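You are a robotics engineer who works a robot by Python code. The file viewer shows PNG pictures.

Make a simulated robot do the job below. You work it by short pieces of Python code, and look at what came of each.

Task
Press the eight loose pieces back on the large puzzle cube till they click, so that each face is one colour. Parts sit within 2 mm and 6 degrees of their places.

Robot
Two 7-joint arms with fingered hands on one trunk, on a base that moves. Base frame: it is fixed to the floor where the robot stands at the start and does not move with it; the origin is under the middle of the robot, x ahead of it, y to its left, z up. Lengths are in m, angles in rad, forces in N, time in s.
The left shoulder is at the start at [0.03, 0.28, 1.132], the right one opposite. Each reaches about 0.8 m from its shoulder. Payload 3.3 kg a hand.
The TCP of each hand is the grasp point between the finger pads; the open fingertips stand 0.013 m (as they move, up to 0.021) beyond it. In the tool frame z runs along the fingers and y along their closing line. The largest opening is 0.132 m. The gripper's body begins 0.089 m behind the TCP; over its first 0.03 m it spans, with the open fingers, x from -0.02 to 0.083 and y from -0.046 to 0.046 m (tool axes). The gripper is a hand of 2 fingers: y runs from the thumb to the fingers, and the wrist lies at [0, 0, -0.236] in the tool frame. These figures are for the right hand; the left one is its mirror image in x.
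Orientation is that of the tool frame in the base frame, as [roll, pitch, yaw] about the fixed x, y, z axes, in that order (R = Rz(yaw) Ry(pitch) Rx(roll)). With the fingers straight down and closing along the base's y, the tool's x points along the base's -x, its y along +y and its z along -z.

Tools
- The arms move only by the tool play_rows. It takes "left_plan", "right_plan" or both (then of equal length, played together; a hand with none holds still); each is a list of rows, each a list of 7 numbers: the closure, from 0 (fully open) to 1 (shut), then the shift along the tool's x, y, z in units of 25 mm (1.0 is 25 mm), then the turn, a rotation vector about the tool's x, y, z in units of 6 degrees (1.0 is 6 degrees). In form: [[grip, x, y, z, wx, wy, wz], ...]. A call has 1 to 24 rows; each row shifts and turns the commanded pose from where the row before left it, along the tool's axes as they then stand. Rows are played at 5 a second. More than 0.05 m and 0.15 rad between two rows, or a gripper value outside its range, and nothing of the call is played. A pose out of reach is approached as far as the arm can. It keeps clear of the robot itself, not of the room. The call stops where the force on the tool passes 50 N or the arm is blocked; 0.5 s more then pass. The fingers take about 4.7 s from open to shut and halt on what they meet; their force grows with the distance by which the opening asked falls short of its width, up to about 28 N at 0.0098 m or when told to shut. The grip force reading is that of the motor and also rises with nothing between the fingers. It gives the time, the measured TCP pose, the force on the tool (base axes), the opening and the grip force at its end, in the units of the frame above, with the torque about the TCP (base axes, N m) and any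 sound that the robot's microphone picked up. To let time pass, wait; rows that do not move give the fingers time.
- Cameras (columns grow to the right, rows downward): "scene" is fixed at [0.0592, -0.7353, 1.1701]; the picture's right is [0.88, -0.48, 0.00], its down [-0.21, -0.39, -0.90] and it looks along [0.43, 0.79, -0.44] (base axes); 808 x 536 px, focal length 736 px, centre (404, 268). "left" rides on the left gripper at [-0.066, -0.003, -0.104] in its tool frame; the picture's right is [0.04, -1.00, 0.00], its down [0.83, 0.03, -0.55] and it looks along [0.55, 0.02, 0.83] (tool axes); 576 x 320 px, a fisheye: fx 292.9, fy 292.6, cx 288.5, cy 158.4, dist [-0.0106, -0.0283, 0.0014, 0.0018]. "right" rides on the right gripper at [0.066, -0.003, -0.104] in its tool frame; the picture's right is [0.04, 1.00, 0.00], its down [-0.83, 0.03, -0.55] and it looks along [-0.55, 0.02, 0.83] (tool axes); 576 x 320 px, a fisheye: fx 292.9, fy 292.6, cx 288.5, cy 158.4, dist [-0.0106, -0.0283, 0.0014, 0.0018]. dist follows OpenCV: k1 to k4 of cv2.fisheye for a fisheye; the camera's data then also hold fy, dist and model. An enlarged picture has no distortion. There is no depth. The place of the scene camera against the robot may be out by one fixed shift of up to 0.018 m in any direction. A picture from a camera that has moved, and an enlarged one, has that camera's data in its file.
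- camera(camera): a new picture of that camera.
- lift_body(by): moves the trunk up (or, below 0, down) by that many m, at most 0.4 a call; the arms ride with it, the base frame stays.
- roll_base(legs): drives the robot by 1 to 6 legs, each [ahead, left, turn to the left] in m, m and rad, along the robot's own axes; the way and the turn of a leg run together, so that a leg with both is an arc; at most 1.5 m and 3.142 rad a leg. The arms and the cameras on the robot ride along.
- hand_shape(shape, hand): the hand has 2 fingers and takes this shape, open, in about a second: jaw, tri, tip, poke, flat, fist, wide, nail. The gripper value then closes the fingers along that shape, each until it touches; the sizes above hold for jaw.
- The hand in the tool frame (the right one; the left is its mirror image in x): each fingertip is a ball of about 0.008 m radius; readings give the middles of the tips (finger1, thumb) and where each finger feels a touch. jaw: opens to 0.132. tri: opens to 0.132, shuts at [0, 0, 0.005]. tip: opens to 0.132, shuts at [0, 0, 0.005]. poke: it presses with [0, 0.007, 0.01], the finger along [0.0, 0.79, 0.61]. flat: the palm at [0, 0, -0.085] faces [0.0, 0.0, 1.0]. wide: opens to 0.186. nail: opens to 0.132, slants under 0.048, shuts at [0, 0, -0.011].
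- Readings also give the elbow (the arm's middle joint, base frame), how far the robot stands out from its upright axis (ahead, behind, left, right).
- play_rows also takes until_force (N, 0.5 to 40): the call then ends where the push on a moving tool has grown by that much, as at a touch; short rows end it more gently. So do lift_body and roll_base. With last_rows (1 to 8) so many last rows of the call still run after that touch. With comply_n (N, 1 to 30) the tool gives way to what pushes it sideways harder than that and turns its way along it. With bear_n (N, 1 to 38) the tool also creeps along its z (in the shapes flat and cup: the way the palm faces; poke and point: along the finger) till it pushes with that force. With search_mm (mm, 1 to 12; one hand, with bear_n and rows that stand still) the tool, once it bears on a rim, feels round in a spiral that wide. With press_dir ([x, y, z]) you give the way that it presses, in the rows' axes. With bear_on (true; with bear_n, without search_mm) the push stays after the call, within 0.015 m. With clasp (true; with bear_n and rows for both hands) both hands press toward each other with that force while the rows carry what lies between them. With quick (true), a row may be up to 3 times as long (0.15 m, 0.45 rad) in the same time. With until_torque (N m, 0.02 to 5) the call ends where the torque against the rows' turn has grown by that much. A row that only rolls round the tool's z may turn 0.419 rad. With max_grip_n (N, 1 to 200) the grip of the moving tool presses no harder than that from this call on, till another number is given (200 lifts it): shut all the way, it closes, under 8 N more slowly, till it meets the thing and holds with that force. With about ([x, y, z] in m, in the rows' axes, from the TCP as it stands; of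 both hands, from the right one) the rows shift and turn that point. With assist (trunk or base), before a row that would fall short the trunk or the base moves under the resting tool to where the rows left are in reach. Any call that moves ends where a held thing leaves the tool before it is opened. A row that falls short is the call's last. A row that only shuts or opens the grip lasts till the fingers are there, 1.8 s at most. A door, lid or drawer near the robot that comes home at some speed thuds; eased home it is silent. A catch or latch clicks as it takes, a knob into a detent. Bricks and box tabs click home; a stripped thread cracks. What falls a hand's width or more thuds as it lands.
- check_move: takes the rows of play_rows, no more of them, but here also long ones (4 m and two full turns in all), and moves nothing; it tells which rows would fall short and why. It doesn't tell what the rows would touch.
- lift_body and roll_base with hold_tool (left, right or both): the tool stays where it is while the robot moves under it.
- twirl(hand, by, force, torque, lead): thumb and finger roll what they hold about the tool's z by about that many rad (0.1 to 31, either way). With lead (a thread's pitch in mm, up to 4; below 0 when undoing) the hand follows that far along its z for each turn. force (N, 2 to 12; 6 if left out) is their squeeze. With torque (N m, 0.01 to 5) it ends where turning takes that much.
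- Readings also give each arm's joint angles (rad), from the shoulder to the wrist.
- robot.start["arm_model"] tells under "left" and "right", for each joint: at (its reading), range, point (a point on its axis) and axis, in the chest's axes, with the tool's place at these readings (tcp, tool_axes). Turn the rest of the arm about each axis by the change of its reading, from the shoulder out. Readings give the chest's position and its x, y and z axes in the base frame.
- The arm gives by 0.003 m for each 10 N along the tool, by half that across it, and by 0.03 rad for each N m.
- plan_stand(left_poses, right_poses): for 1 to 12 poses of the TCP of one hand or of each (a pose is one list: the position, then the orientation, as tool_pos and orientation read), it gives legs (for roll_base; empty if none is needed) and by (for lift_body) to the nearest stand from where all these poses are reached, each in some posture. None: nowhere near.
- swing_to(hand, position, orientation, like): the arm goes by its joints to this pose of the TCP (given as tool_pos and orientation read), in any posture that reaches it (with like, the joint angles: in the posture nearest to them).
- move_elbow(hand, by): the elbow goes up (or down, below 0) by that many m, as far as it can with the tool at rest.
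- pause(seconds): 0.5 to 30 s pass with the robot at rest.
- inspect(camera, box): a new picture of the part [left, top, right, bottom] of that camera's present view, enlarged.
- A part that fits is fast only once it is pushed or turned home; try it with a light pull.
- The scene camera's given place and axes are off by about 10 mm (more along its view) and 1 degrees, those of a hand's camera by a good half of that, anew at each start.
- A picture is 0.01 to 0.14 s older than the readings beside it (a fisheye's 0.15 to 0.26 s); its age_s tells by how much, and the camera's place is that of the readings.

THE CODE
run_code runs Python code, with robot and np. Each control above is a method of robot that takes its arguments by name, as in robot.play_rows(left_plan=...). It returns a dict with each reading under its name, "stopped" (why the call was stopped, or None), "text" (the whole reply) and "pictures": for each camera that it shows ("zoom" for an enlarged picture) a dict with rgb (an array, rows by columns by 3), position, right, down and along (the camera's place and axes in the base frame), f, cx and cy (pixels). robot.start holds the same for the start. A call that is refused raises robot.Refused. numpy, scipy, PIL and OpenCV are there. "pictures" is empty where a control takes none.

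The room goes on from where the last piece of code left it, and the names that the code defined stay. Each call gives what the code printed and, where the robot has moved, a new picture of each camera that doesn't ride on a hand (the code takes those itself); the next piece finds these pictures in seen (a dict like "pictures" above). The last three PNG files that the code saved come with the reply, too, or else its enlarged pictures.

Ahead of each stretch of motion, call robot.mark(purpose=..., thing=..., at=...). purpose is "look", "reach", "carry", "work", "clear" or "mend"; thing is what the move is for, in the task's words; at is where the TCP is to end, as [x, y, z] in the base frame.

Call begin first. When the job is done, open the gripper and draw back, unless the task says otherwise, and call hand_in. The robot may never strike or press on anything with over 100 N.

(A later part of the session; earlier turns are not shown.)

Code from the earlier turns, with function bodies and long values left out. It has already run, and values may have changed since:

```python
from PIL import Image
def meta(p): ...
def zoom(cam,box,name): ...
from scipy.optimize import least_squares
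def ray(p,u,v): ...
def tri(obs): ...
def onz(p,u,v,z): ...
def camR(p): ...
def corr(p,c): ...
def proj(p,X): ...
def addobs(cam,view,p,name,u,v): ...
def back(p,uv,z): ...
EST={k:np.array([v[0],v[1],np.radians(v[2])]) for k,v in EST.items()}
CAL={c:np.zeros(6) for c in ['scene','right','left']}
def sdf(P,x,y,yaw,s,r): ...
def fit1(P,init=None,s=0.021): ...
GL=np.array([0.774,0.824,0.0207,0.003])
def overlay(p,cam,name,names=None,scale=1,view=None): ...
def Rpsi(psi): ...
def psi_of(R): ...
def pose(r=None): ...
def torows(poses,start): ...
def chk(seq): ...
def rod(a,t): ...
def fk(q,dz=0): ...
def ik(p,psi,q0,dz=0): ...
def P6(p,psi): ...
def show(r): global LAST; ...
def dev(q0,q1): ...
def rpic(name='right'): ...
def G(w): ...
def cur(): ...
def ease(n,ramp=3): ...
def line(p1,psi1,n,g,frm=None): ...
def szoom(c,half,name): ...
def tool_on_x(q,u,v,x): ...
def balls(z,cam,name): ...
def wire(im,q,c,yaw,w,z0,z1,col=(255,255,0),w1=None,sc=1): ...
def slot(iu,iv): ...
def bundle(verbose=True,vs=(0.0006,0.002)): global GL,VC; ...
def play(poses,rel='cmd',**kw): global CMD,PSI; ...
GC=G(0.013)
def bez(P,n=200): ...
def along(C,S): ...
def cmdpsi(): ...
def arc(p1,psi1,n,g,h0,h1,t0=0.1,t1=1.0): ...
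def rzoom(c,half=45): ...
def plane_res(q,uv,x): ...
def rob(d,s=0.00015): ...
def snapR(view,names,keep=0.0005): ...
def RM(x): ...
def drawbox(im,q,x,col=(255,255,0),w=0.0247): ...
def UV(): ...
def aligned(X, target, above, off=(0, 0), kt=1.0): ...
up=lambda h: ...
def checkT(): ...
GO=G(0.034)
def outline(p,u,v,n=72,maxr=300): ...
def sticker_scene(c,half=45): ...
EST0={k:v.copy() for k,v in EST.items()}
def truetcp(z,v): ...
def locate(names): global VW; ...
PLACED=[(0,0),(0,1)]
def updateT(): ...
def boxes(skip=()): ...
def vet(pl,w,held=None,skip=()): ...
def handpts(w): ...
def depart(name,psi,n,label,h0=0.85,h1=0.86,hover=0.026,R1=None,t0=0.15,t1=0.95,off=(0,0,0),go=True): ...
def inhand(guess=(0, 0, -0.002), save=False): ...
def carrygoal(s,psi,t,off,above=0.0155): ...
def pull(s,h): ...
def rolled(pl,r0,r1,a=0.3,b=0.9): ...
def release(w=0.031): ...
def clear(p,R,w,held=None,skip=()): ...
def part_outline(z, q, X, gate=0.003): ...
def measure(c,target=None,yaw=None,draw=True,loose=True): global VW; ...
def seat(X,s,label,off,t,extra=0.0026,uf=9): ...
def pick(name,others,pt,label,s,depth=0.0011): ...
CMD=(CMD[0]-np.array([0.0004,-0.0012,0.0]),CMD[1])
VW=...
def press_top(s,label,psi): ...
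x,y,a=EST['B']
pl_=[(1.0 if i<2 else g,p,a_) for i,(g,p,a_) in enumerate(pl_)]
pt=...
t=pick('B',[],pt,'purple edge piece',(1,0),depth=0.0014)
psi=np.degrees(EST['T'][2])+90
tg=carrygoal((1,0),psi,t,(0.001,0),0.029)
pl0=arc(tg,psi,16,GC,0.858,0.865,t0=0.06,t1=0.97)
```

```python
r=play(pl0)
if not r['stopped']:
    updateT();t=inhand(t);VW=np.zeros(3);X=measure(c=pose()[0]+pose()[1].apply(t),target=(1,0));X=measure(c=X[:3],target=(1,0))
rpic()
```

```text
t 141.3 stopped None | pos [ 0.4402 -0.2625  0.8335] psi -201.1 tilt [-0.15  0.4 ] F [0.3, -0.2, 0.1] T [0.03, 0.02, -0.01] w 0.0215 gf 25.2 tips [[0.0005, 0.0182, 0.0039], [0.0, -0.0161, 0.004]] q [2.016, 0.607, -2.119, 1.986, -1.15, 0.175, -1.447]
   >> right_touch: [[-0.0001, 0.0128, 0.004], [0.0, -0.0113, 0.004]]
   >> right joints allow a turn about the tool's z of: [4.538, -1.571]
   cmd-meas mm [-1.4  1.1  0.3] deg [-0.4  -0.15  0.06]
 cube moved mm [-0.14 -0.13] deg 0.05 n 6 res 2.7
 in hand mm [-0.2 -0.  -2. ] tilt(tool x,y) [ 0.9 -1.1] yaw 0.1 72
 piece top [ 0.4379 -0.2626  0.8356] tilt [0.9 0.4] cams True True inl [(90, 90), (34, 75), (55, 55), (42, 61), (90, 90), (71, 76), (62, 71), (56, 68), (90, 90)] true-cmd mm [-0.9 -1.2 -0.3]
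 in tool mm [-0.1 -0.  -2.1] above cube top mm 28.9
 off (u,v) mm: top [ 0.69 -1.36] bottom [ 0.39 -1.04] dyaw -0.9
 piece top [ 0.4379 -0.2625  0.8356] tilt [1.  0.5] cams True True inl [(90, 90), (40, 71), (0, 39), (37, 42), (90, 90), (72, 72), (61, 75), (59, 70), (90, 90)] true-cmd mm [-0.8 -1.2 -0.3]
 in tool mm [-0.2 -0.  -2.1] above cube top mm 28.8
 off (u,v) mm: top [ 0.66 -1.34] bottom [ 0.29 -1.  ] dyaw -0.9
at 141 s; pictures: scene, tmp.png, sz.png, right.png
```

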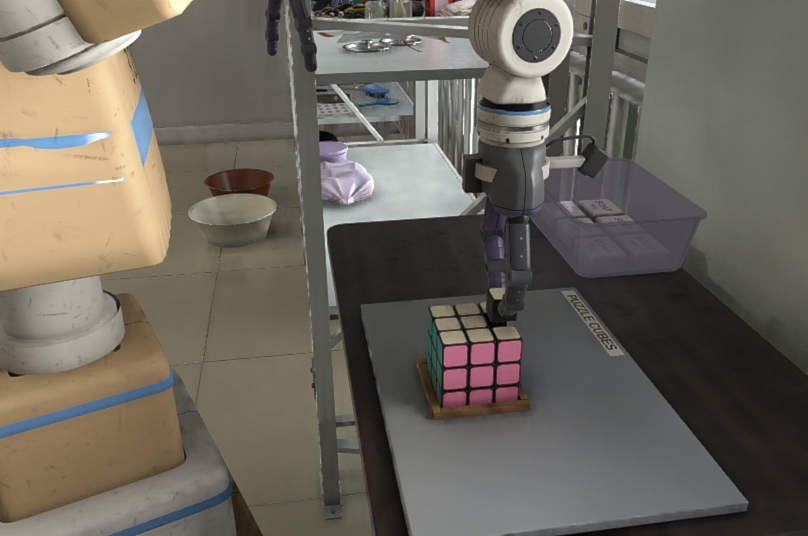

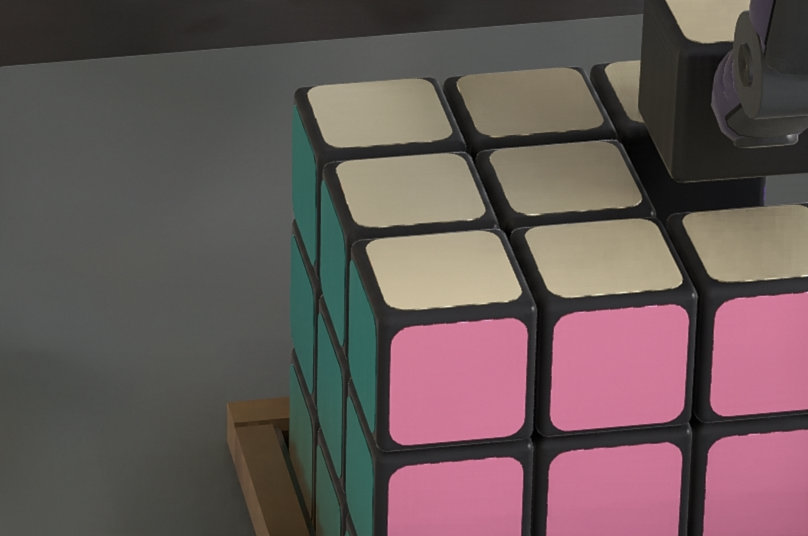

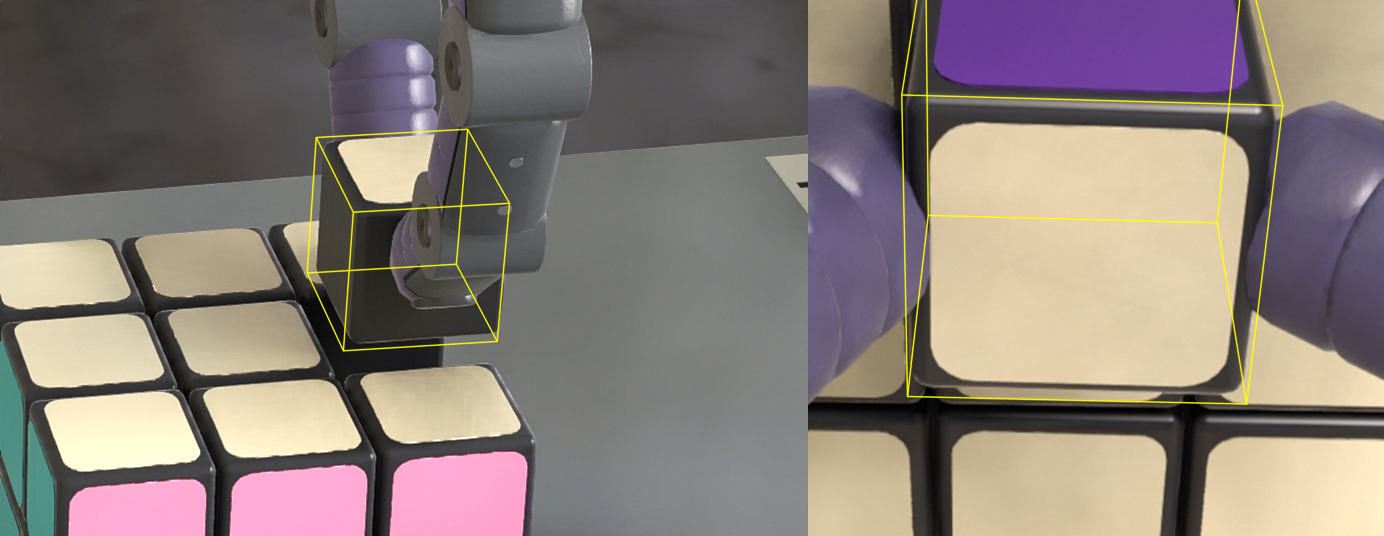

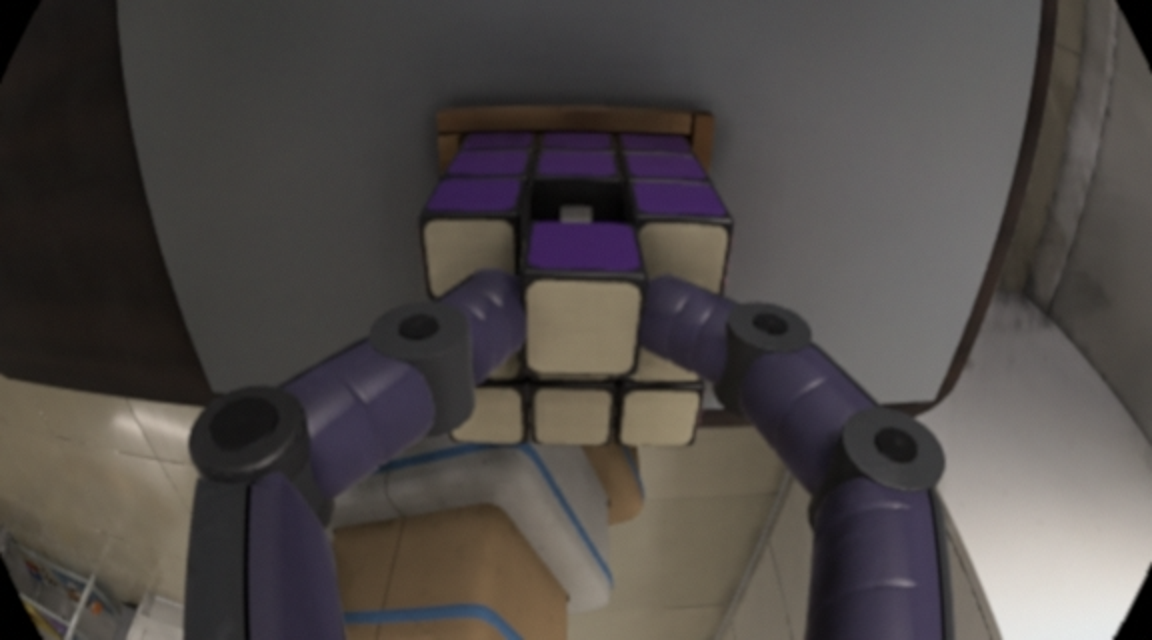

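```python
X2=X.copy();X2[5]+=np.radians(0.7)
p1,R1=aligned(X2,(1,0),0.026,(0.0008,0),kt=0.5)
r=play([(GC,p1+up(0.0016),R1),(GC,p1,R1)])
X=measure(c=np.r_[slot(1,0),GL[1]+0.026],target=(1,0));rpic()
```

```text
t 142.0 stopped None | pos [ 0.4406 -0.2606  0.8315] psi -200.7 tilt [ 0.01 -0.29] F [-0.1, -0.5, -0.9] T [0.03, -0.03, 0.02] w 0.0215 gf 24.3 tips [[0.0005, 0.0182, 0.0039], [0.0, -0.0161, 0.004]] q [2.009, 0.59, -2.121, 1.983, -1.154, 0.166, -1.443]
   >> right_touch: [[0.0001, 0.0132, 0.0042], [0.0, -0.011, 0.0033]]
   >> right joints allow a turn about the tool's z of: [4.363, -1.571]
   cmd-meas mm [-1.1  0.4 -0.5] deg [-0.23 -0.25 -0.1 ]
 piece top [ 0.4393 -0.2615  0.8333] tilt [0.2 0.1] cams True True inl [(90, 90), (61, 74), (53, 53), (44, 62), (90, 90), (71, 72), (60, 70), (62, 69), (90, 90)] true-cmd mm [-0.3 -1.2 -0.2]
 in tool mm [ 0.1  0.  -2.5] above cube top mm 26.5
 off (u,v) mm: top [1.61 0.15] bottom [1.54 0.22] dyaw 0.5
at 142 s; pictures: scene, sz.png, right.png
```

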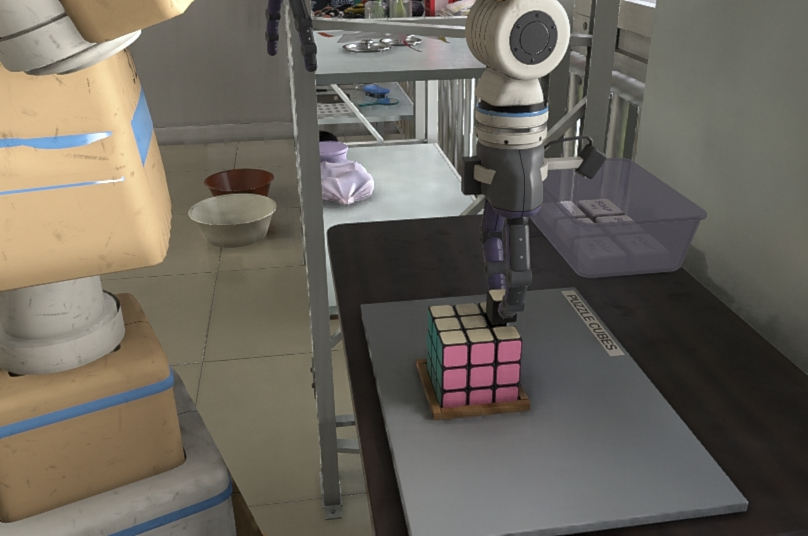

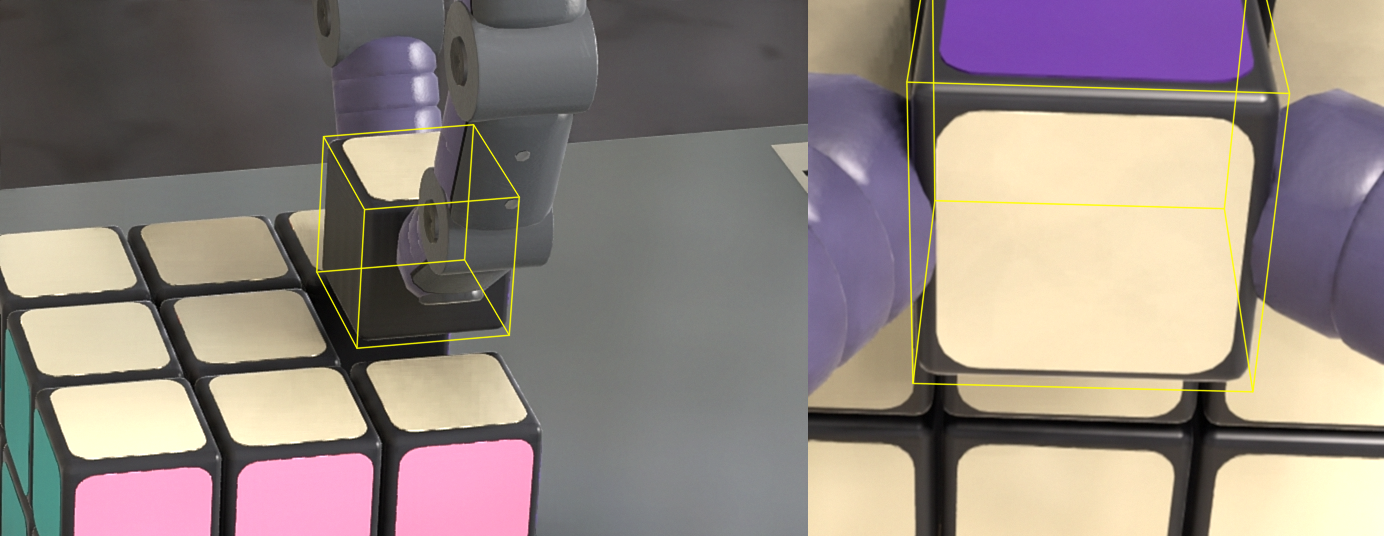

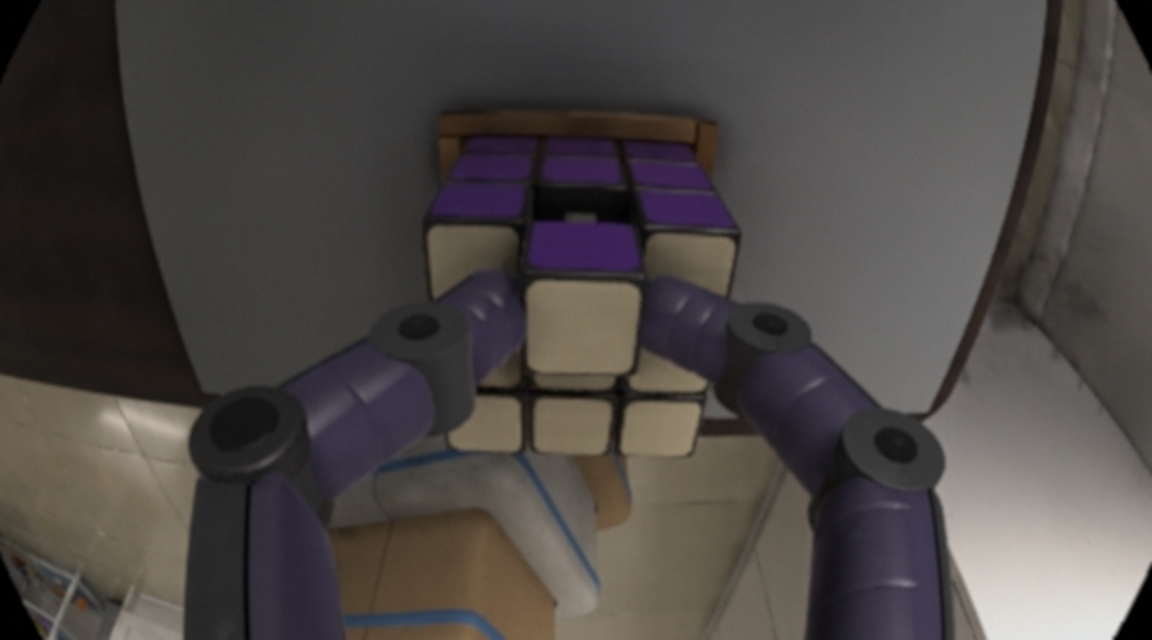

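```python
p1,R1=aligned(X,(1,0),0.0,(0.0001,0),kt=0.0);uu=np.r_[UV()[0],0]
r=play([(GC,p1+up(h)+uu*k,R1) for h,k in ((0.025,0.0012),(0.023,0.0008),(0.0205,0.0004),(0.018,0),(0.016,0))],until_force=3)
X=measure(c=np.r_[slot(1,0),GL[1]+0.0162],target=(1,0));inhand(t)
o=UV()@(X[:2]-slot(1,0))
if not r['stopped'] and np.abs(o).max()<0.0009 and X[2]-GL[1]<0.0175:
    r=play([(G(0.035),CMD[0],CMD[1])])
szoom(np.r_[slot(1,0),0.80],45,'sz2');rpic()
```

```text
t 143.3 stopped None | pos [ 0.4385 -0.2585  0.821 ] psi -201.2 tilt [-0.14 -0.35] F [0.1, -0.5, 0.3] T [-0.05, 0.0, 0.03] w 0.0215 gf 24.4 tips [[0.0005, 0.0182, 0.0039], [0.0, -0.0161, 0.004]] q [1.979, 0.585, -2.126, 1.979, -1.141, 0.138, -1.433]
   >> right_touch: [[-0.0001, 0.0127, 0.0039], [0.0003, -0.0111, 0.0042]]
   >> right joints allow a turn about the tool's z of: [4.363, -1.571]
   cmd-meas mm [-0.5 -1.3 -0.5] deg [-0.17 -0.39 -0.08]
 piece top [ 0.438  -0.2605  0.8224] tilt [0.4 0.4] cams True True inl [(90, 90), (59, 68), (58, 61), (51, 54), (59, 71), (90, 90), (78, 90), (56, 61), (59, 63), (90, 90)] true-cmd mm [ 0.2 -0.8  0.1]
 in tool mm [-0.2 -0.1 -1.9] above cube top mm 15.7
 off (u,v) mm: top [0.08 0.62] bottom [-0.15  0.71] dyaw -0.2
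 in hand mm [-0.1 -0.1 -1.9] tilt(tool x,y) [ 0.2 -0.8] yaw 0.1 72
t 144.6 stopped None | pos [ 0.439  -0.2592  0.8212] psi -201.3 tilt [-0.01 -0.34] F [0.3, 0.1, 1.8] T [-0.07, 0.02, 0.0] w 0.0354 gf 0.1 tips [[0.0002, 0.0261, 0.0049], [-0.0006, -0.0262, 0.0043]] q [1.981, 0.585, -2.126, 1.979, -1.141, 0.14, -1.431]
   >> right_mean force: [0.01, -0.46, 0.62]
   >> right_touch: [[-0.0002, 0.0259, 0.0152], -]
   >> right joints allow a turn about the tool's z of: [4.363, -1.571]
   cmd-meas mm [-1.  -0.6 -0.7] deg [-0.18 -0.27 -0.02]
at 145 s; pictures: scene, sz.png, sz2.png, right.png
```

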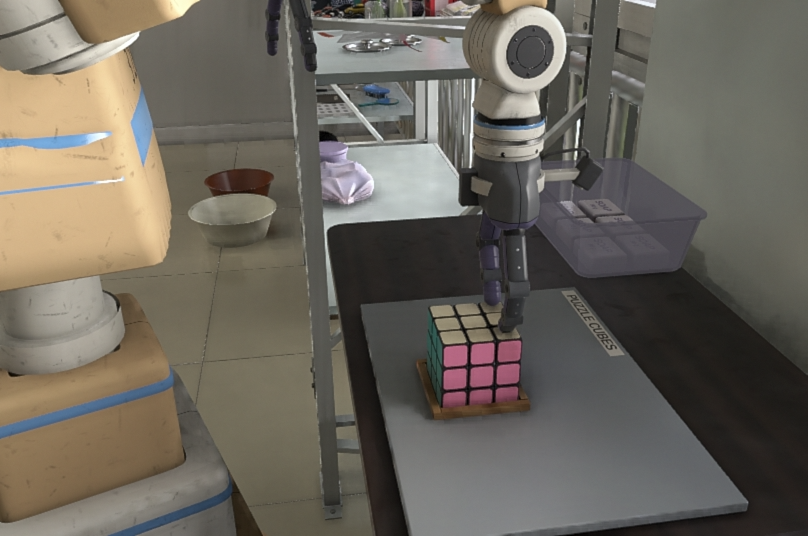

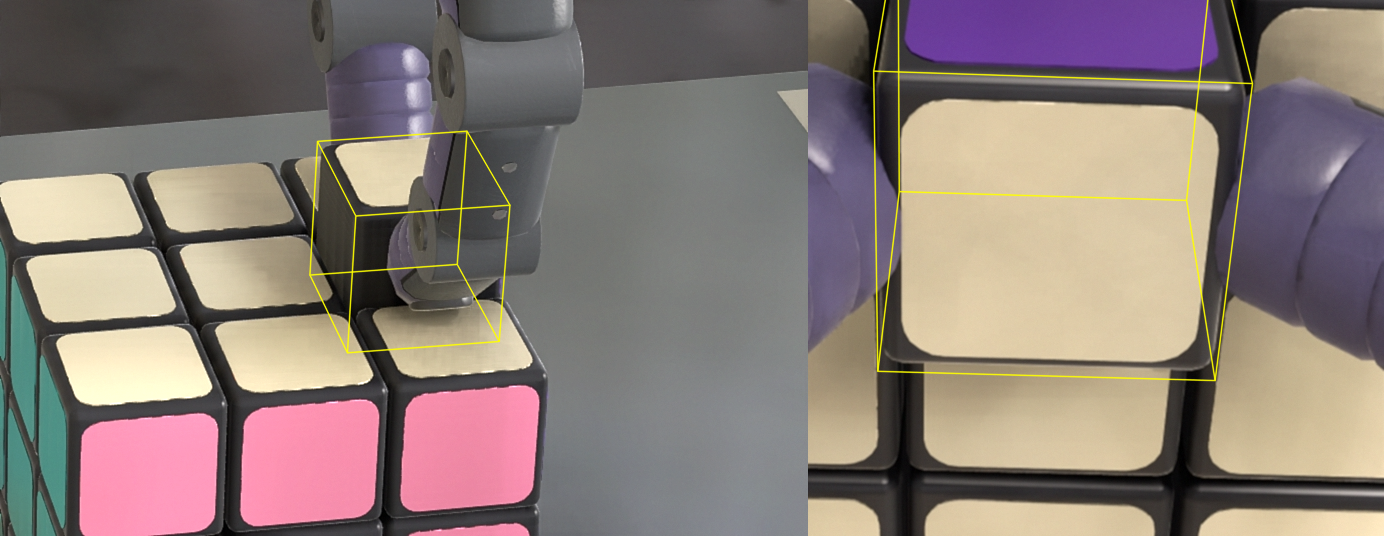

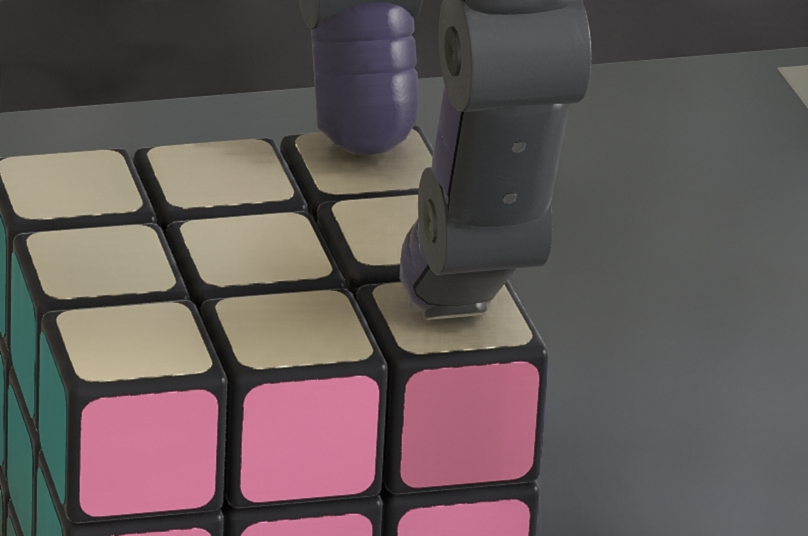

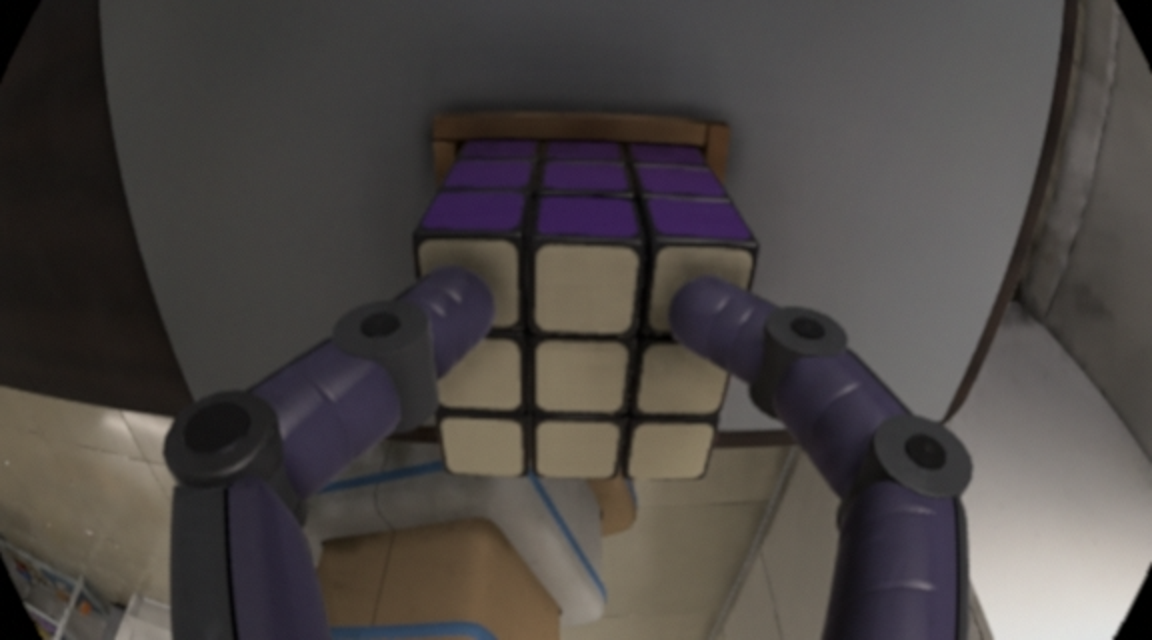

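```python
X=measure(c=np.r_[slot(1,0),GL[1]+0.001],target=(1,0),draw=False)
r=press_top((1,0),'purple edge piece',psi)
szoom(np.r_[slot(1,0),0.80],40,'sz3')
```

```text
piece top [ 0.4377 -0.261   0.808 ] tilt [-0.1 -0.2] cams True True inl [(90, 90), (63, 73), (90, 90), (63, 75), (73, 87), (90, 90), (90, 90), (68, 68), (67, 67), (90, 90)] true-cmd mm [-0.3 -0.3 -0.9]
 in tool mm [ 0.3  0.7 11.6] above cube top mm 1.2
 off (u,v) mm: top [-0.08  0.07] bottom [0.02 0.07] dyaw -0.5
t 146.8 stopped None | pos [ 0.4383 -0.2614  0.8241] psi -201.3 tilt [-0.01 -0.34] F [-0.2, 0.4, -0.2] T [-0.02, -0.01, 0.01] w 0.0 gf 2.8 tips [[0.0002, 0.0056, 0.0042], [0.0002, -0.0043, 0.0045]] q [1.991, 0.595, -2.124, 1.986, -1.148, 0.147, -1.436]
   >> right joints allow a turn about the tool's z of: [4.538, -1.571]
   cmd-meas mm [-0.6 -0.3  1.2] deg [ 0.34 -0.01  0.23]
t 148.8 stopped stopped in row 6 (right hand): the force on the tool changed by as much as was asked; the commanded pose now lies on the row's line, as far along as the tool got | pos [ 0.4385 -0.2603  0.8195] psi -201.3 tilt [-0.01 -0.34] F [0.3, -0.1, 2.2] T [-0.01, 0.02, 0.02] w 0.0 gf 28.3 tips [[-0.0002, 0.0044, 0.0042], [0.0, -0.0044, 0.0025]] q [1.977, 0.592, -2.124, 1.979, -1.143, 0.134, -1.438]
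   >> right joints allow a turn about the tool's z of: [4.538, -1.571]
   >> heard: snap
   >> stopped in row 6 (right hand): the force on the tool changed by as much as was asked; the commanded pose now lies on the row's line, as far along as the tool got
   cmd-meas mm [0. 0. 0.] deg [0. 0. 0.]
at 149 s; pictures: scene, sz2.png, right.png, sz3.png
```

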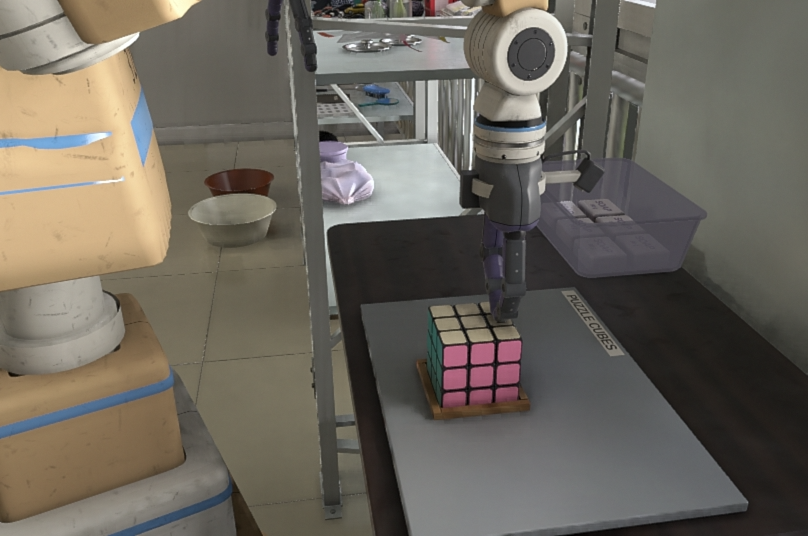

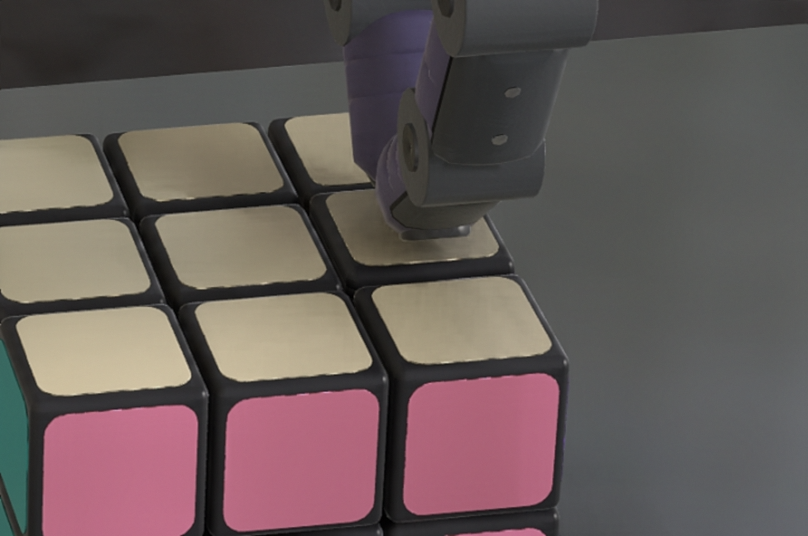

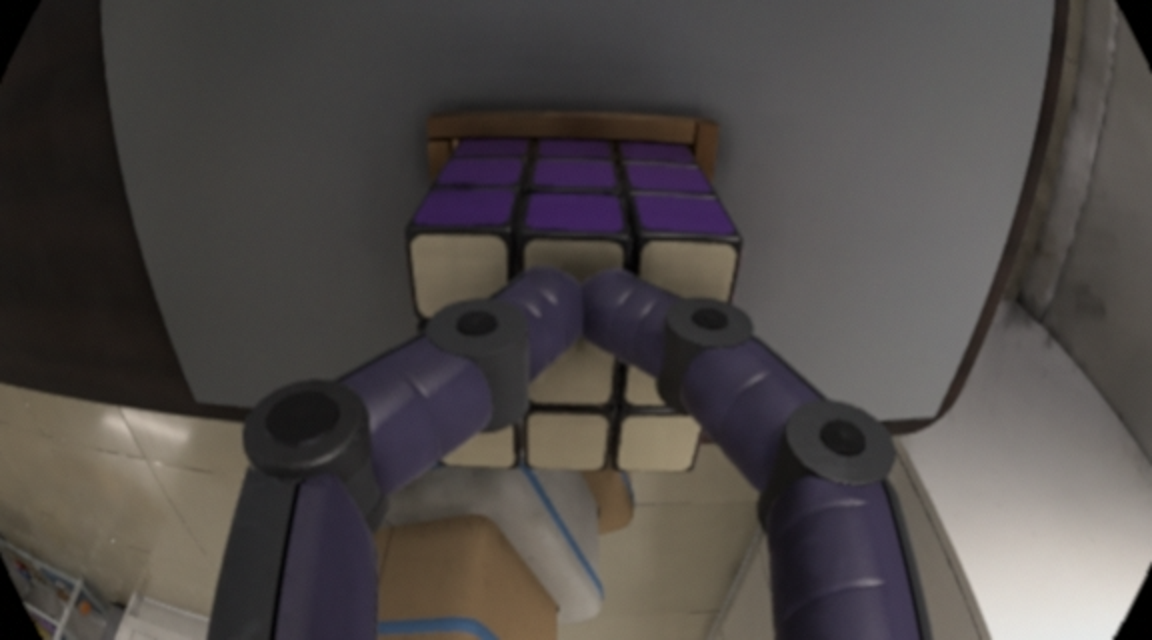

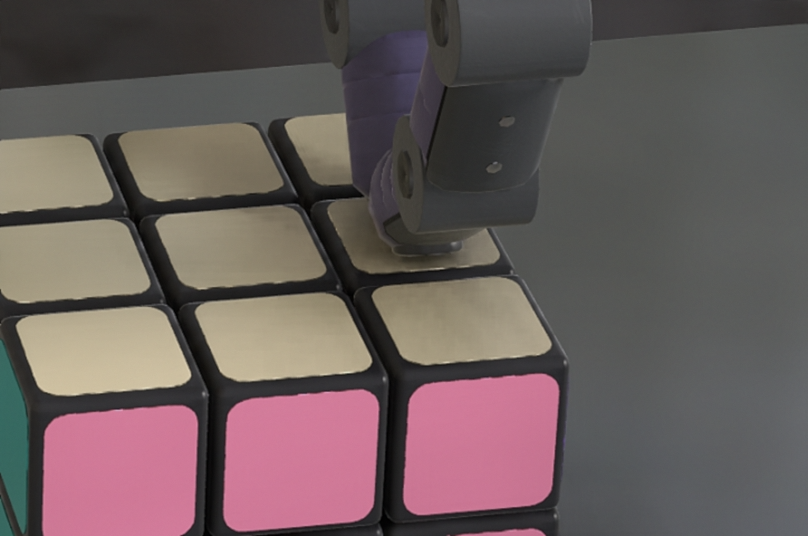

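```python
PLACED.append((1,0))
p0,R0=CMD;p1=p0+np.array([0.01,0,0.14])
robot.mark(purpose='clear',thing='puzzle cube',at=[*map(float,p1)])
S=ease(20);pl_=[(1.0 if i<1 else 0.0,p0+(p1-p0)*s,R0) for i,s in enumerate(S)]
r=play(pl_+[(0.0,p1,R0)]*2)
updateT()
# each sticker's own 3-D pose from scene + hand camera
q=corr(robot.camera(camera='right')['pictures']['right'],CAL['right']);D=[]
for s in PLACED:
    Tx=np.r_[slot(*s),GL[1],0,0,EST['T'][2]];zr=rzoom(Tx[:3],48);zs=szoom(Tx[:3],45,'tmp')
    D.append((s,Tx,zr,outline(zr,*proj(corr(zr,CAL['right']),Tx[:3])[0]),corr(zs,CAL['scene']),outline(zs,*proj(corr(zs,CAL['scene']),Tx[:3])[0])))
v=least_squares(lambda v:np.concatenate([rob(plane_res(corr(zr,CAL['right']+v),o,Tx),0.0005) for s,Tx,zr,o,_,_ in D]+[v[:3]/.002,v[3:]/.004]),np.zeros(6),x_scale=.001).x
for s,Tx,zr,o,qs,os_ in D:
    qr=corr(zr,CAL['right']+v);x=least_squares(lambda x:np.r_[rob(plane_res(qr,o,x),.0002),rob(plane_res(qs,os_,x),.0002)],Tx,x_scale=[.001]*3+[.05]*3).x
    print(s,'off uv',np.round(UV()@(x[:2]-Tx[:2])*1000,2),'dz %.2f'%((x[2]-Tx[2])*1000),'tilt/yaw',np.round(np.degrees(x[3:]-Tx[3:]),1))
print('cube total shift mm',np.round((EST['T'][:2]-EST0['T'][:2])*1000,1),np.degrees(EST['T'][2]-EST0['T'][2]))
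szoom(np.r_[slot(0,0),0.772],65,'sz');zoom('left',[520,35,576,130],'lf');Image.fromarray(rzoom(np.r_[slot(0,0),0.79],75)['rgb']).save('rf.png')
```

```text
t 153.2 stopped None | pos [ 0.4492 -0.2623  0.9607] psi -201.2 tilt [-0.47 -0.1 ] F [0.1, 0.3, -0.1] T [-0.05, 0.02, 0.0] w 0.1311 gf 0.0 tips [[-0.0003, 0.0736, 0.006], [-0.0003, -0.0748, 0.0038]] q [2.365, 0.555, -2.121, 1.902, -1.26, 0.55, -1.515]
   >> right_mean force: [-0.08, -0.18, 0.32]
   >> right joints allow a turn about the tool's z of: [4.538, -1.571]
   cmd-meas mm [-0.7  2.  -1.2] deg [-0.24 -0.46 -0.06]
 cube moved mm [0.07 0.04] deg 0.05 n 9 res 2.2
(0, 0) off uv [0.02 0.05] dz -0.22 tilt/yaw [ 0.3 -0.3 -0.1]
(0, 1) off uv [0.03 0.08] dz -0.09 tilt/yaw [ 0.5 -0.3 -0. ]
(0, -1) off uv [-0.04 -0.07] dz -0.10 tilt/yaw [ 0.4 -0.2 -0.2]
(-1, -1) off uv [-0.1  -0.06] dz 0.09 tilt/yaw [ 0.3 -0.3 -0.2]
(-1, 1) off uv [-0.05  0.08] dz 0.12 tilt/yaw [ 0.4 -0.4 -0.2]
(1, 1) off uv [0.04 0.01] dz 0.18 tilt/yaw [ 0.4 -0.3 -0. ]
(1, -1) off uv [ 0.06 -0.07] dz 0.10 tilt/yaw [ 0.5 -0.1 -0.1]
(-1, 0) off uv [-0.06  0.01] dz -0.12 tilt/yaw [ 0.2 -0.2 -0.6]
(1, 0) off uv [ 0.06 -0.01] dz -0.07 tilt/yaw [ 0.3 -0.3 -0.5]
cube total shift mm [ 0.4 -0. ] -0.3548197816150919
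lf {'position': array([0.5204, 0.2782, 1.0765]), 'right': array([-0.0422, -0.9992,  0.0017]), 'down': array([-0.8318,  0.036 ,  0.5539]), 'along': array([-0.5534,  0.022 , -0.8326]), 'f': 285.7, 'cx': -36.9, 'cy': 612.5, 'age_s': 0.203} (576, 576, 3)
at 153 s; pictures: scene, sz.png, lf.png, rf.png
```

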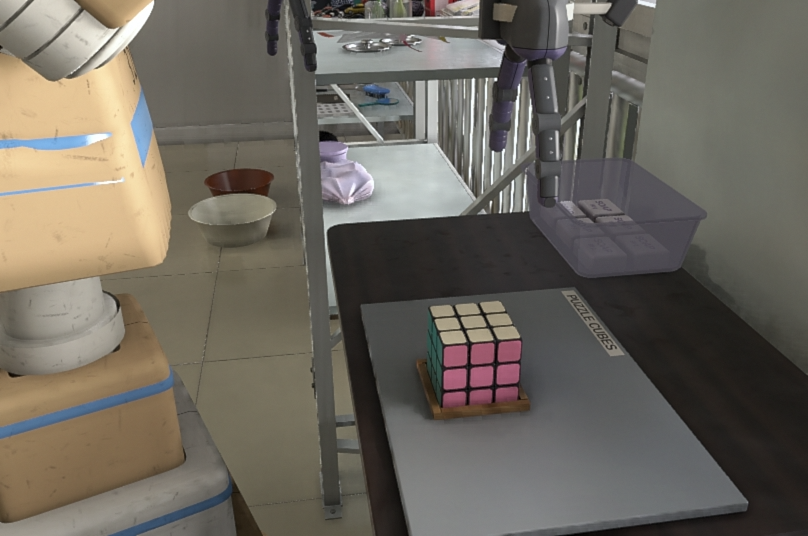

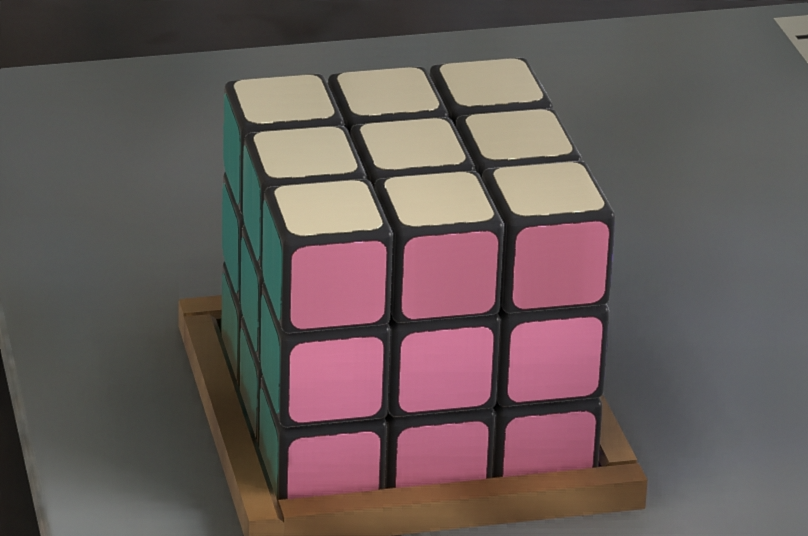

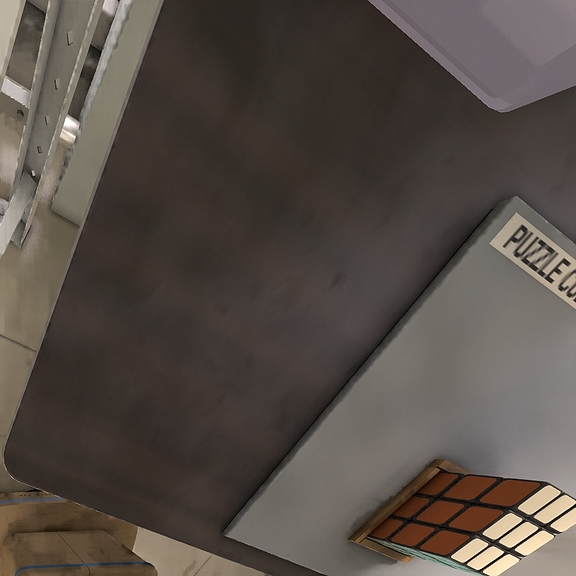

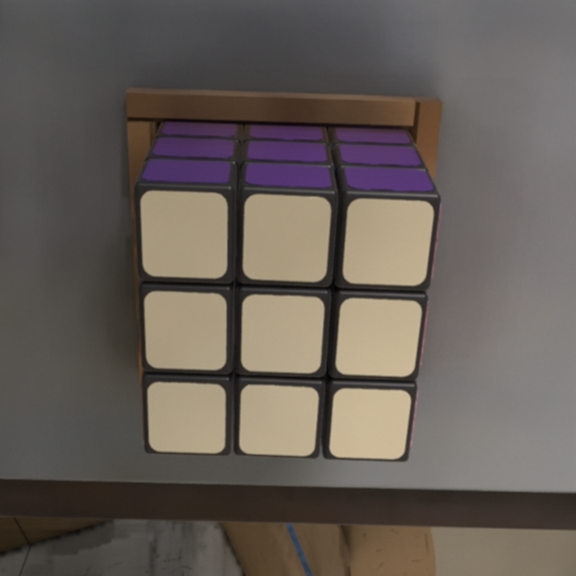

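Request:
hand_in()

```text
Handed in.
```

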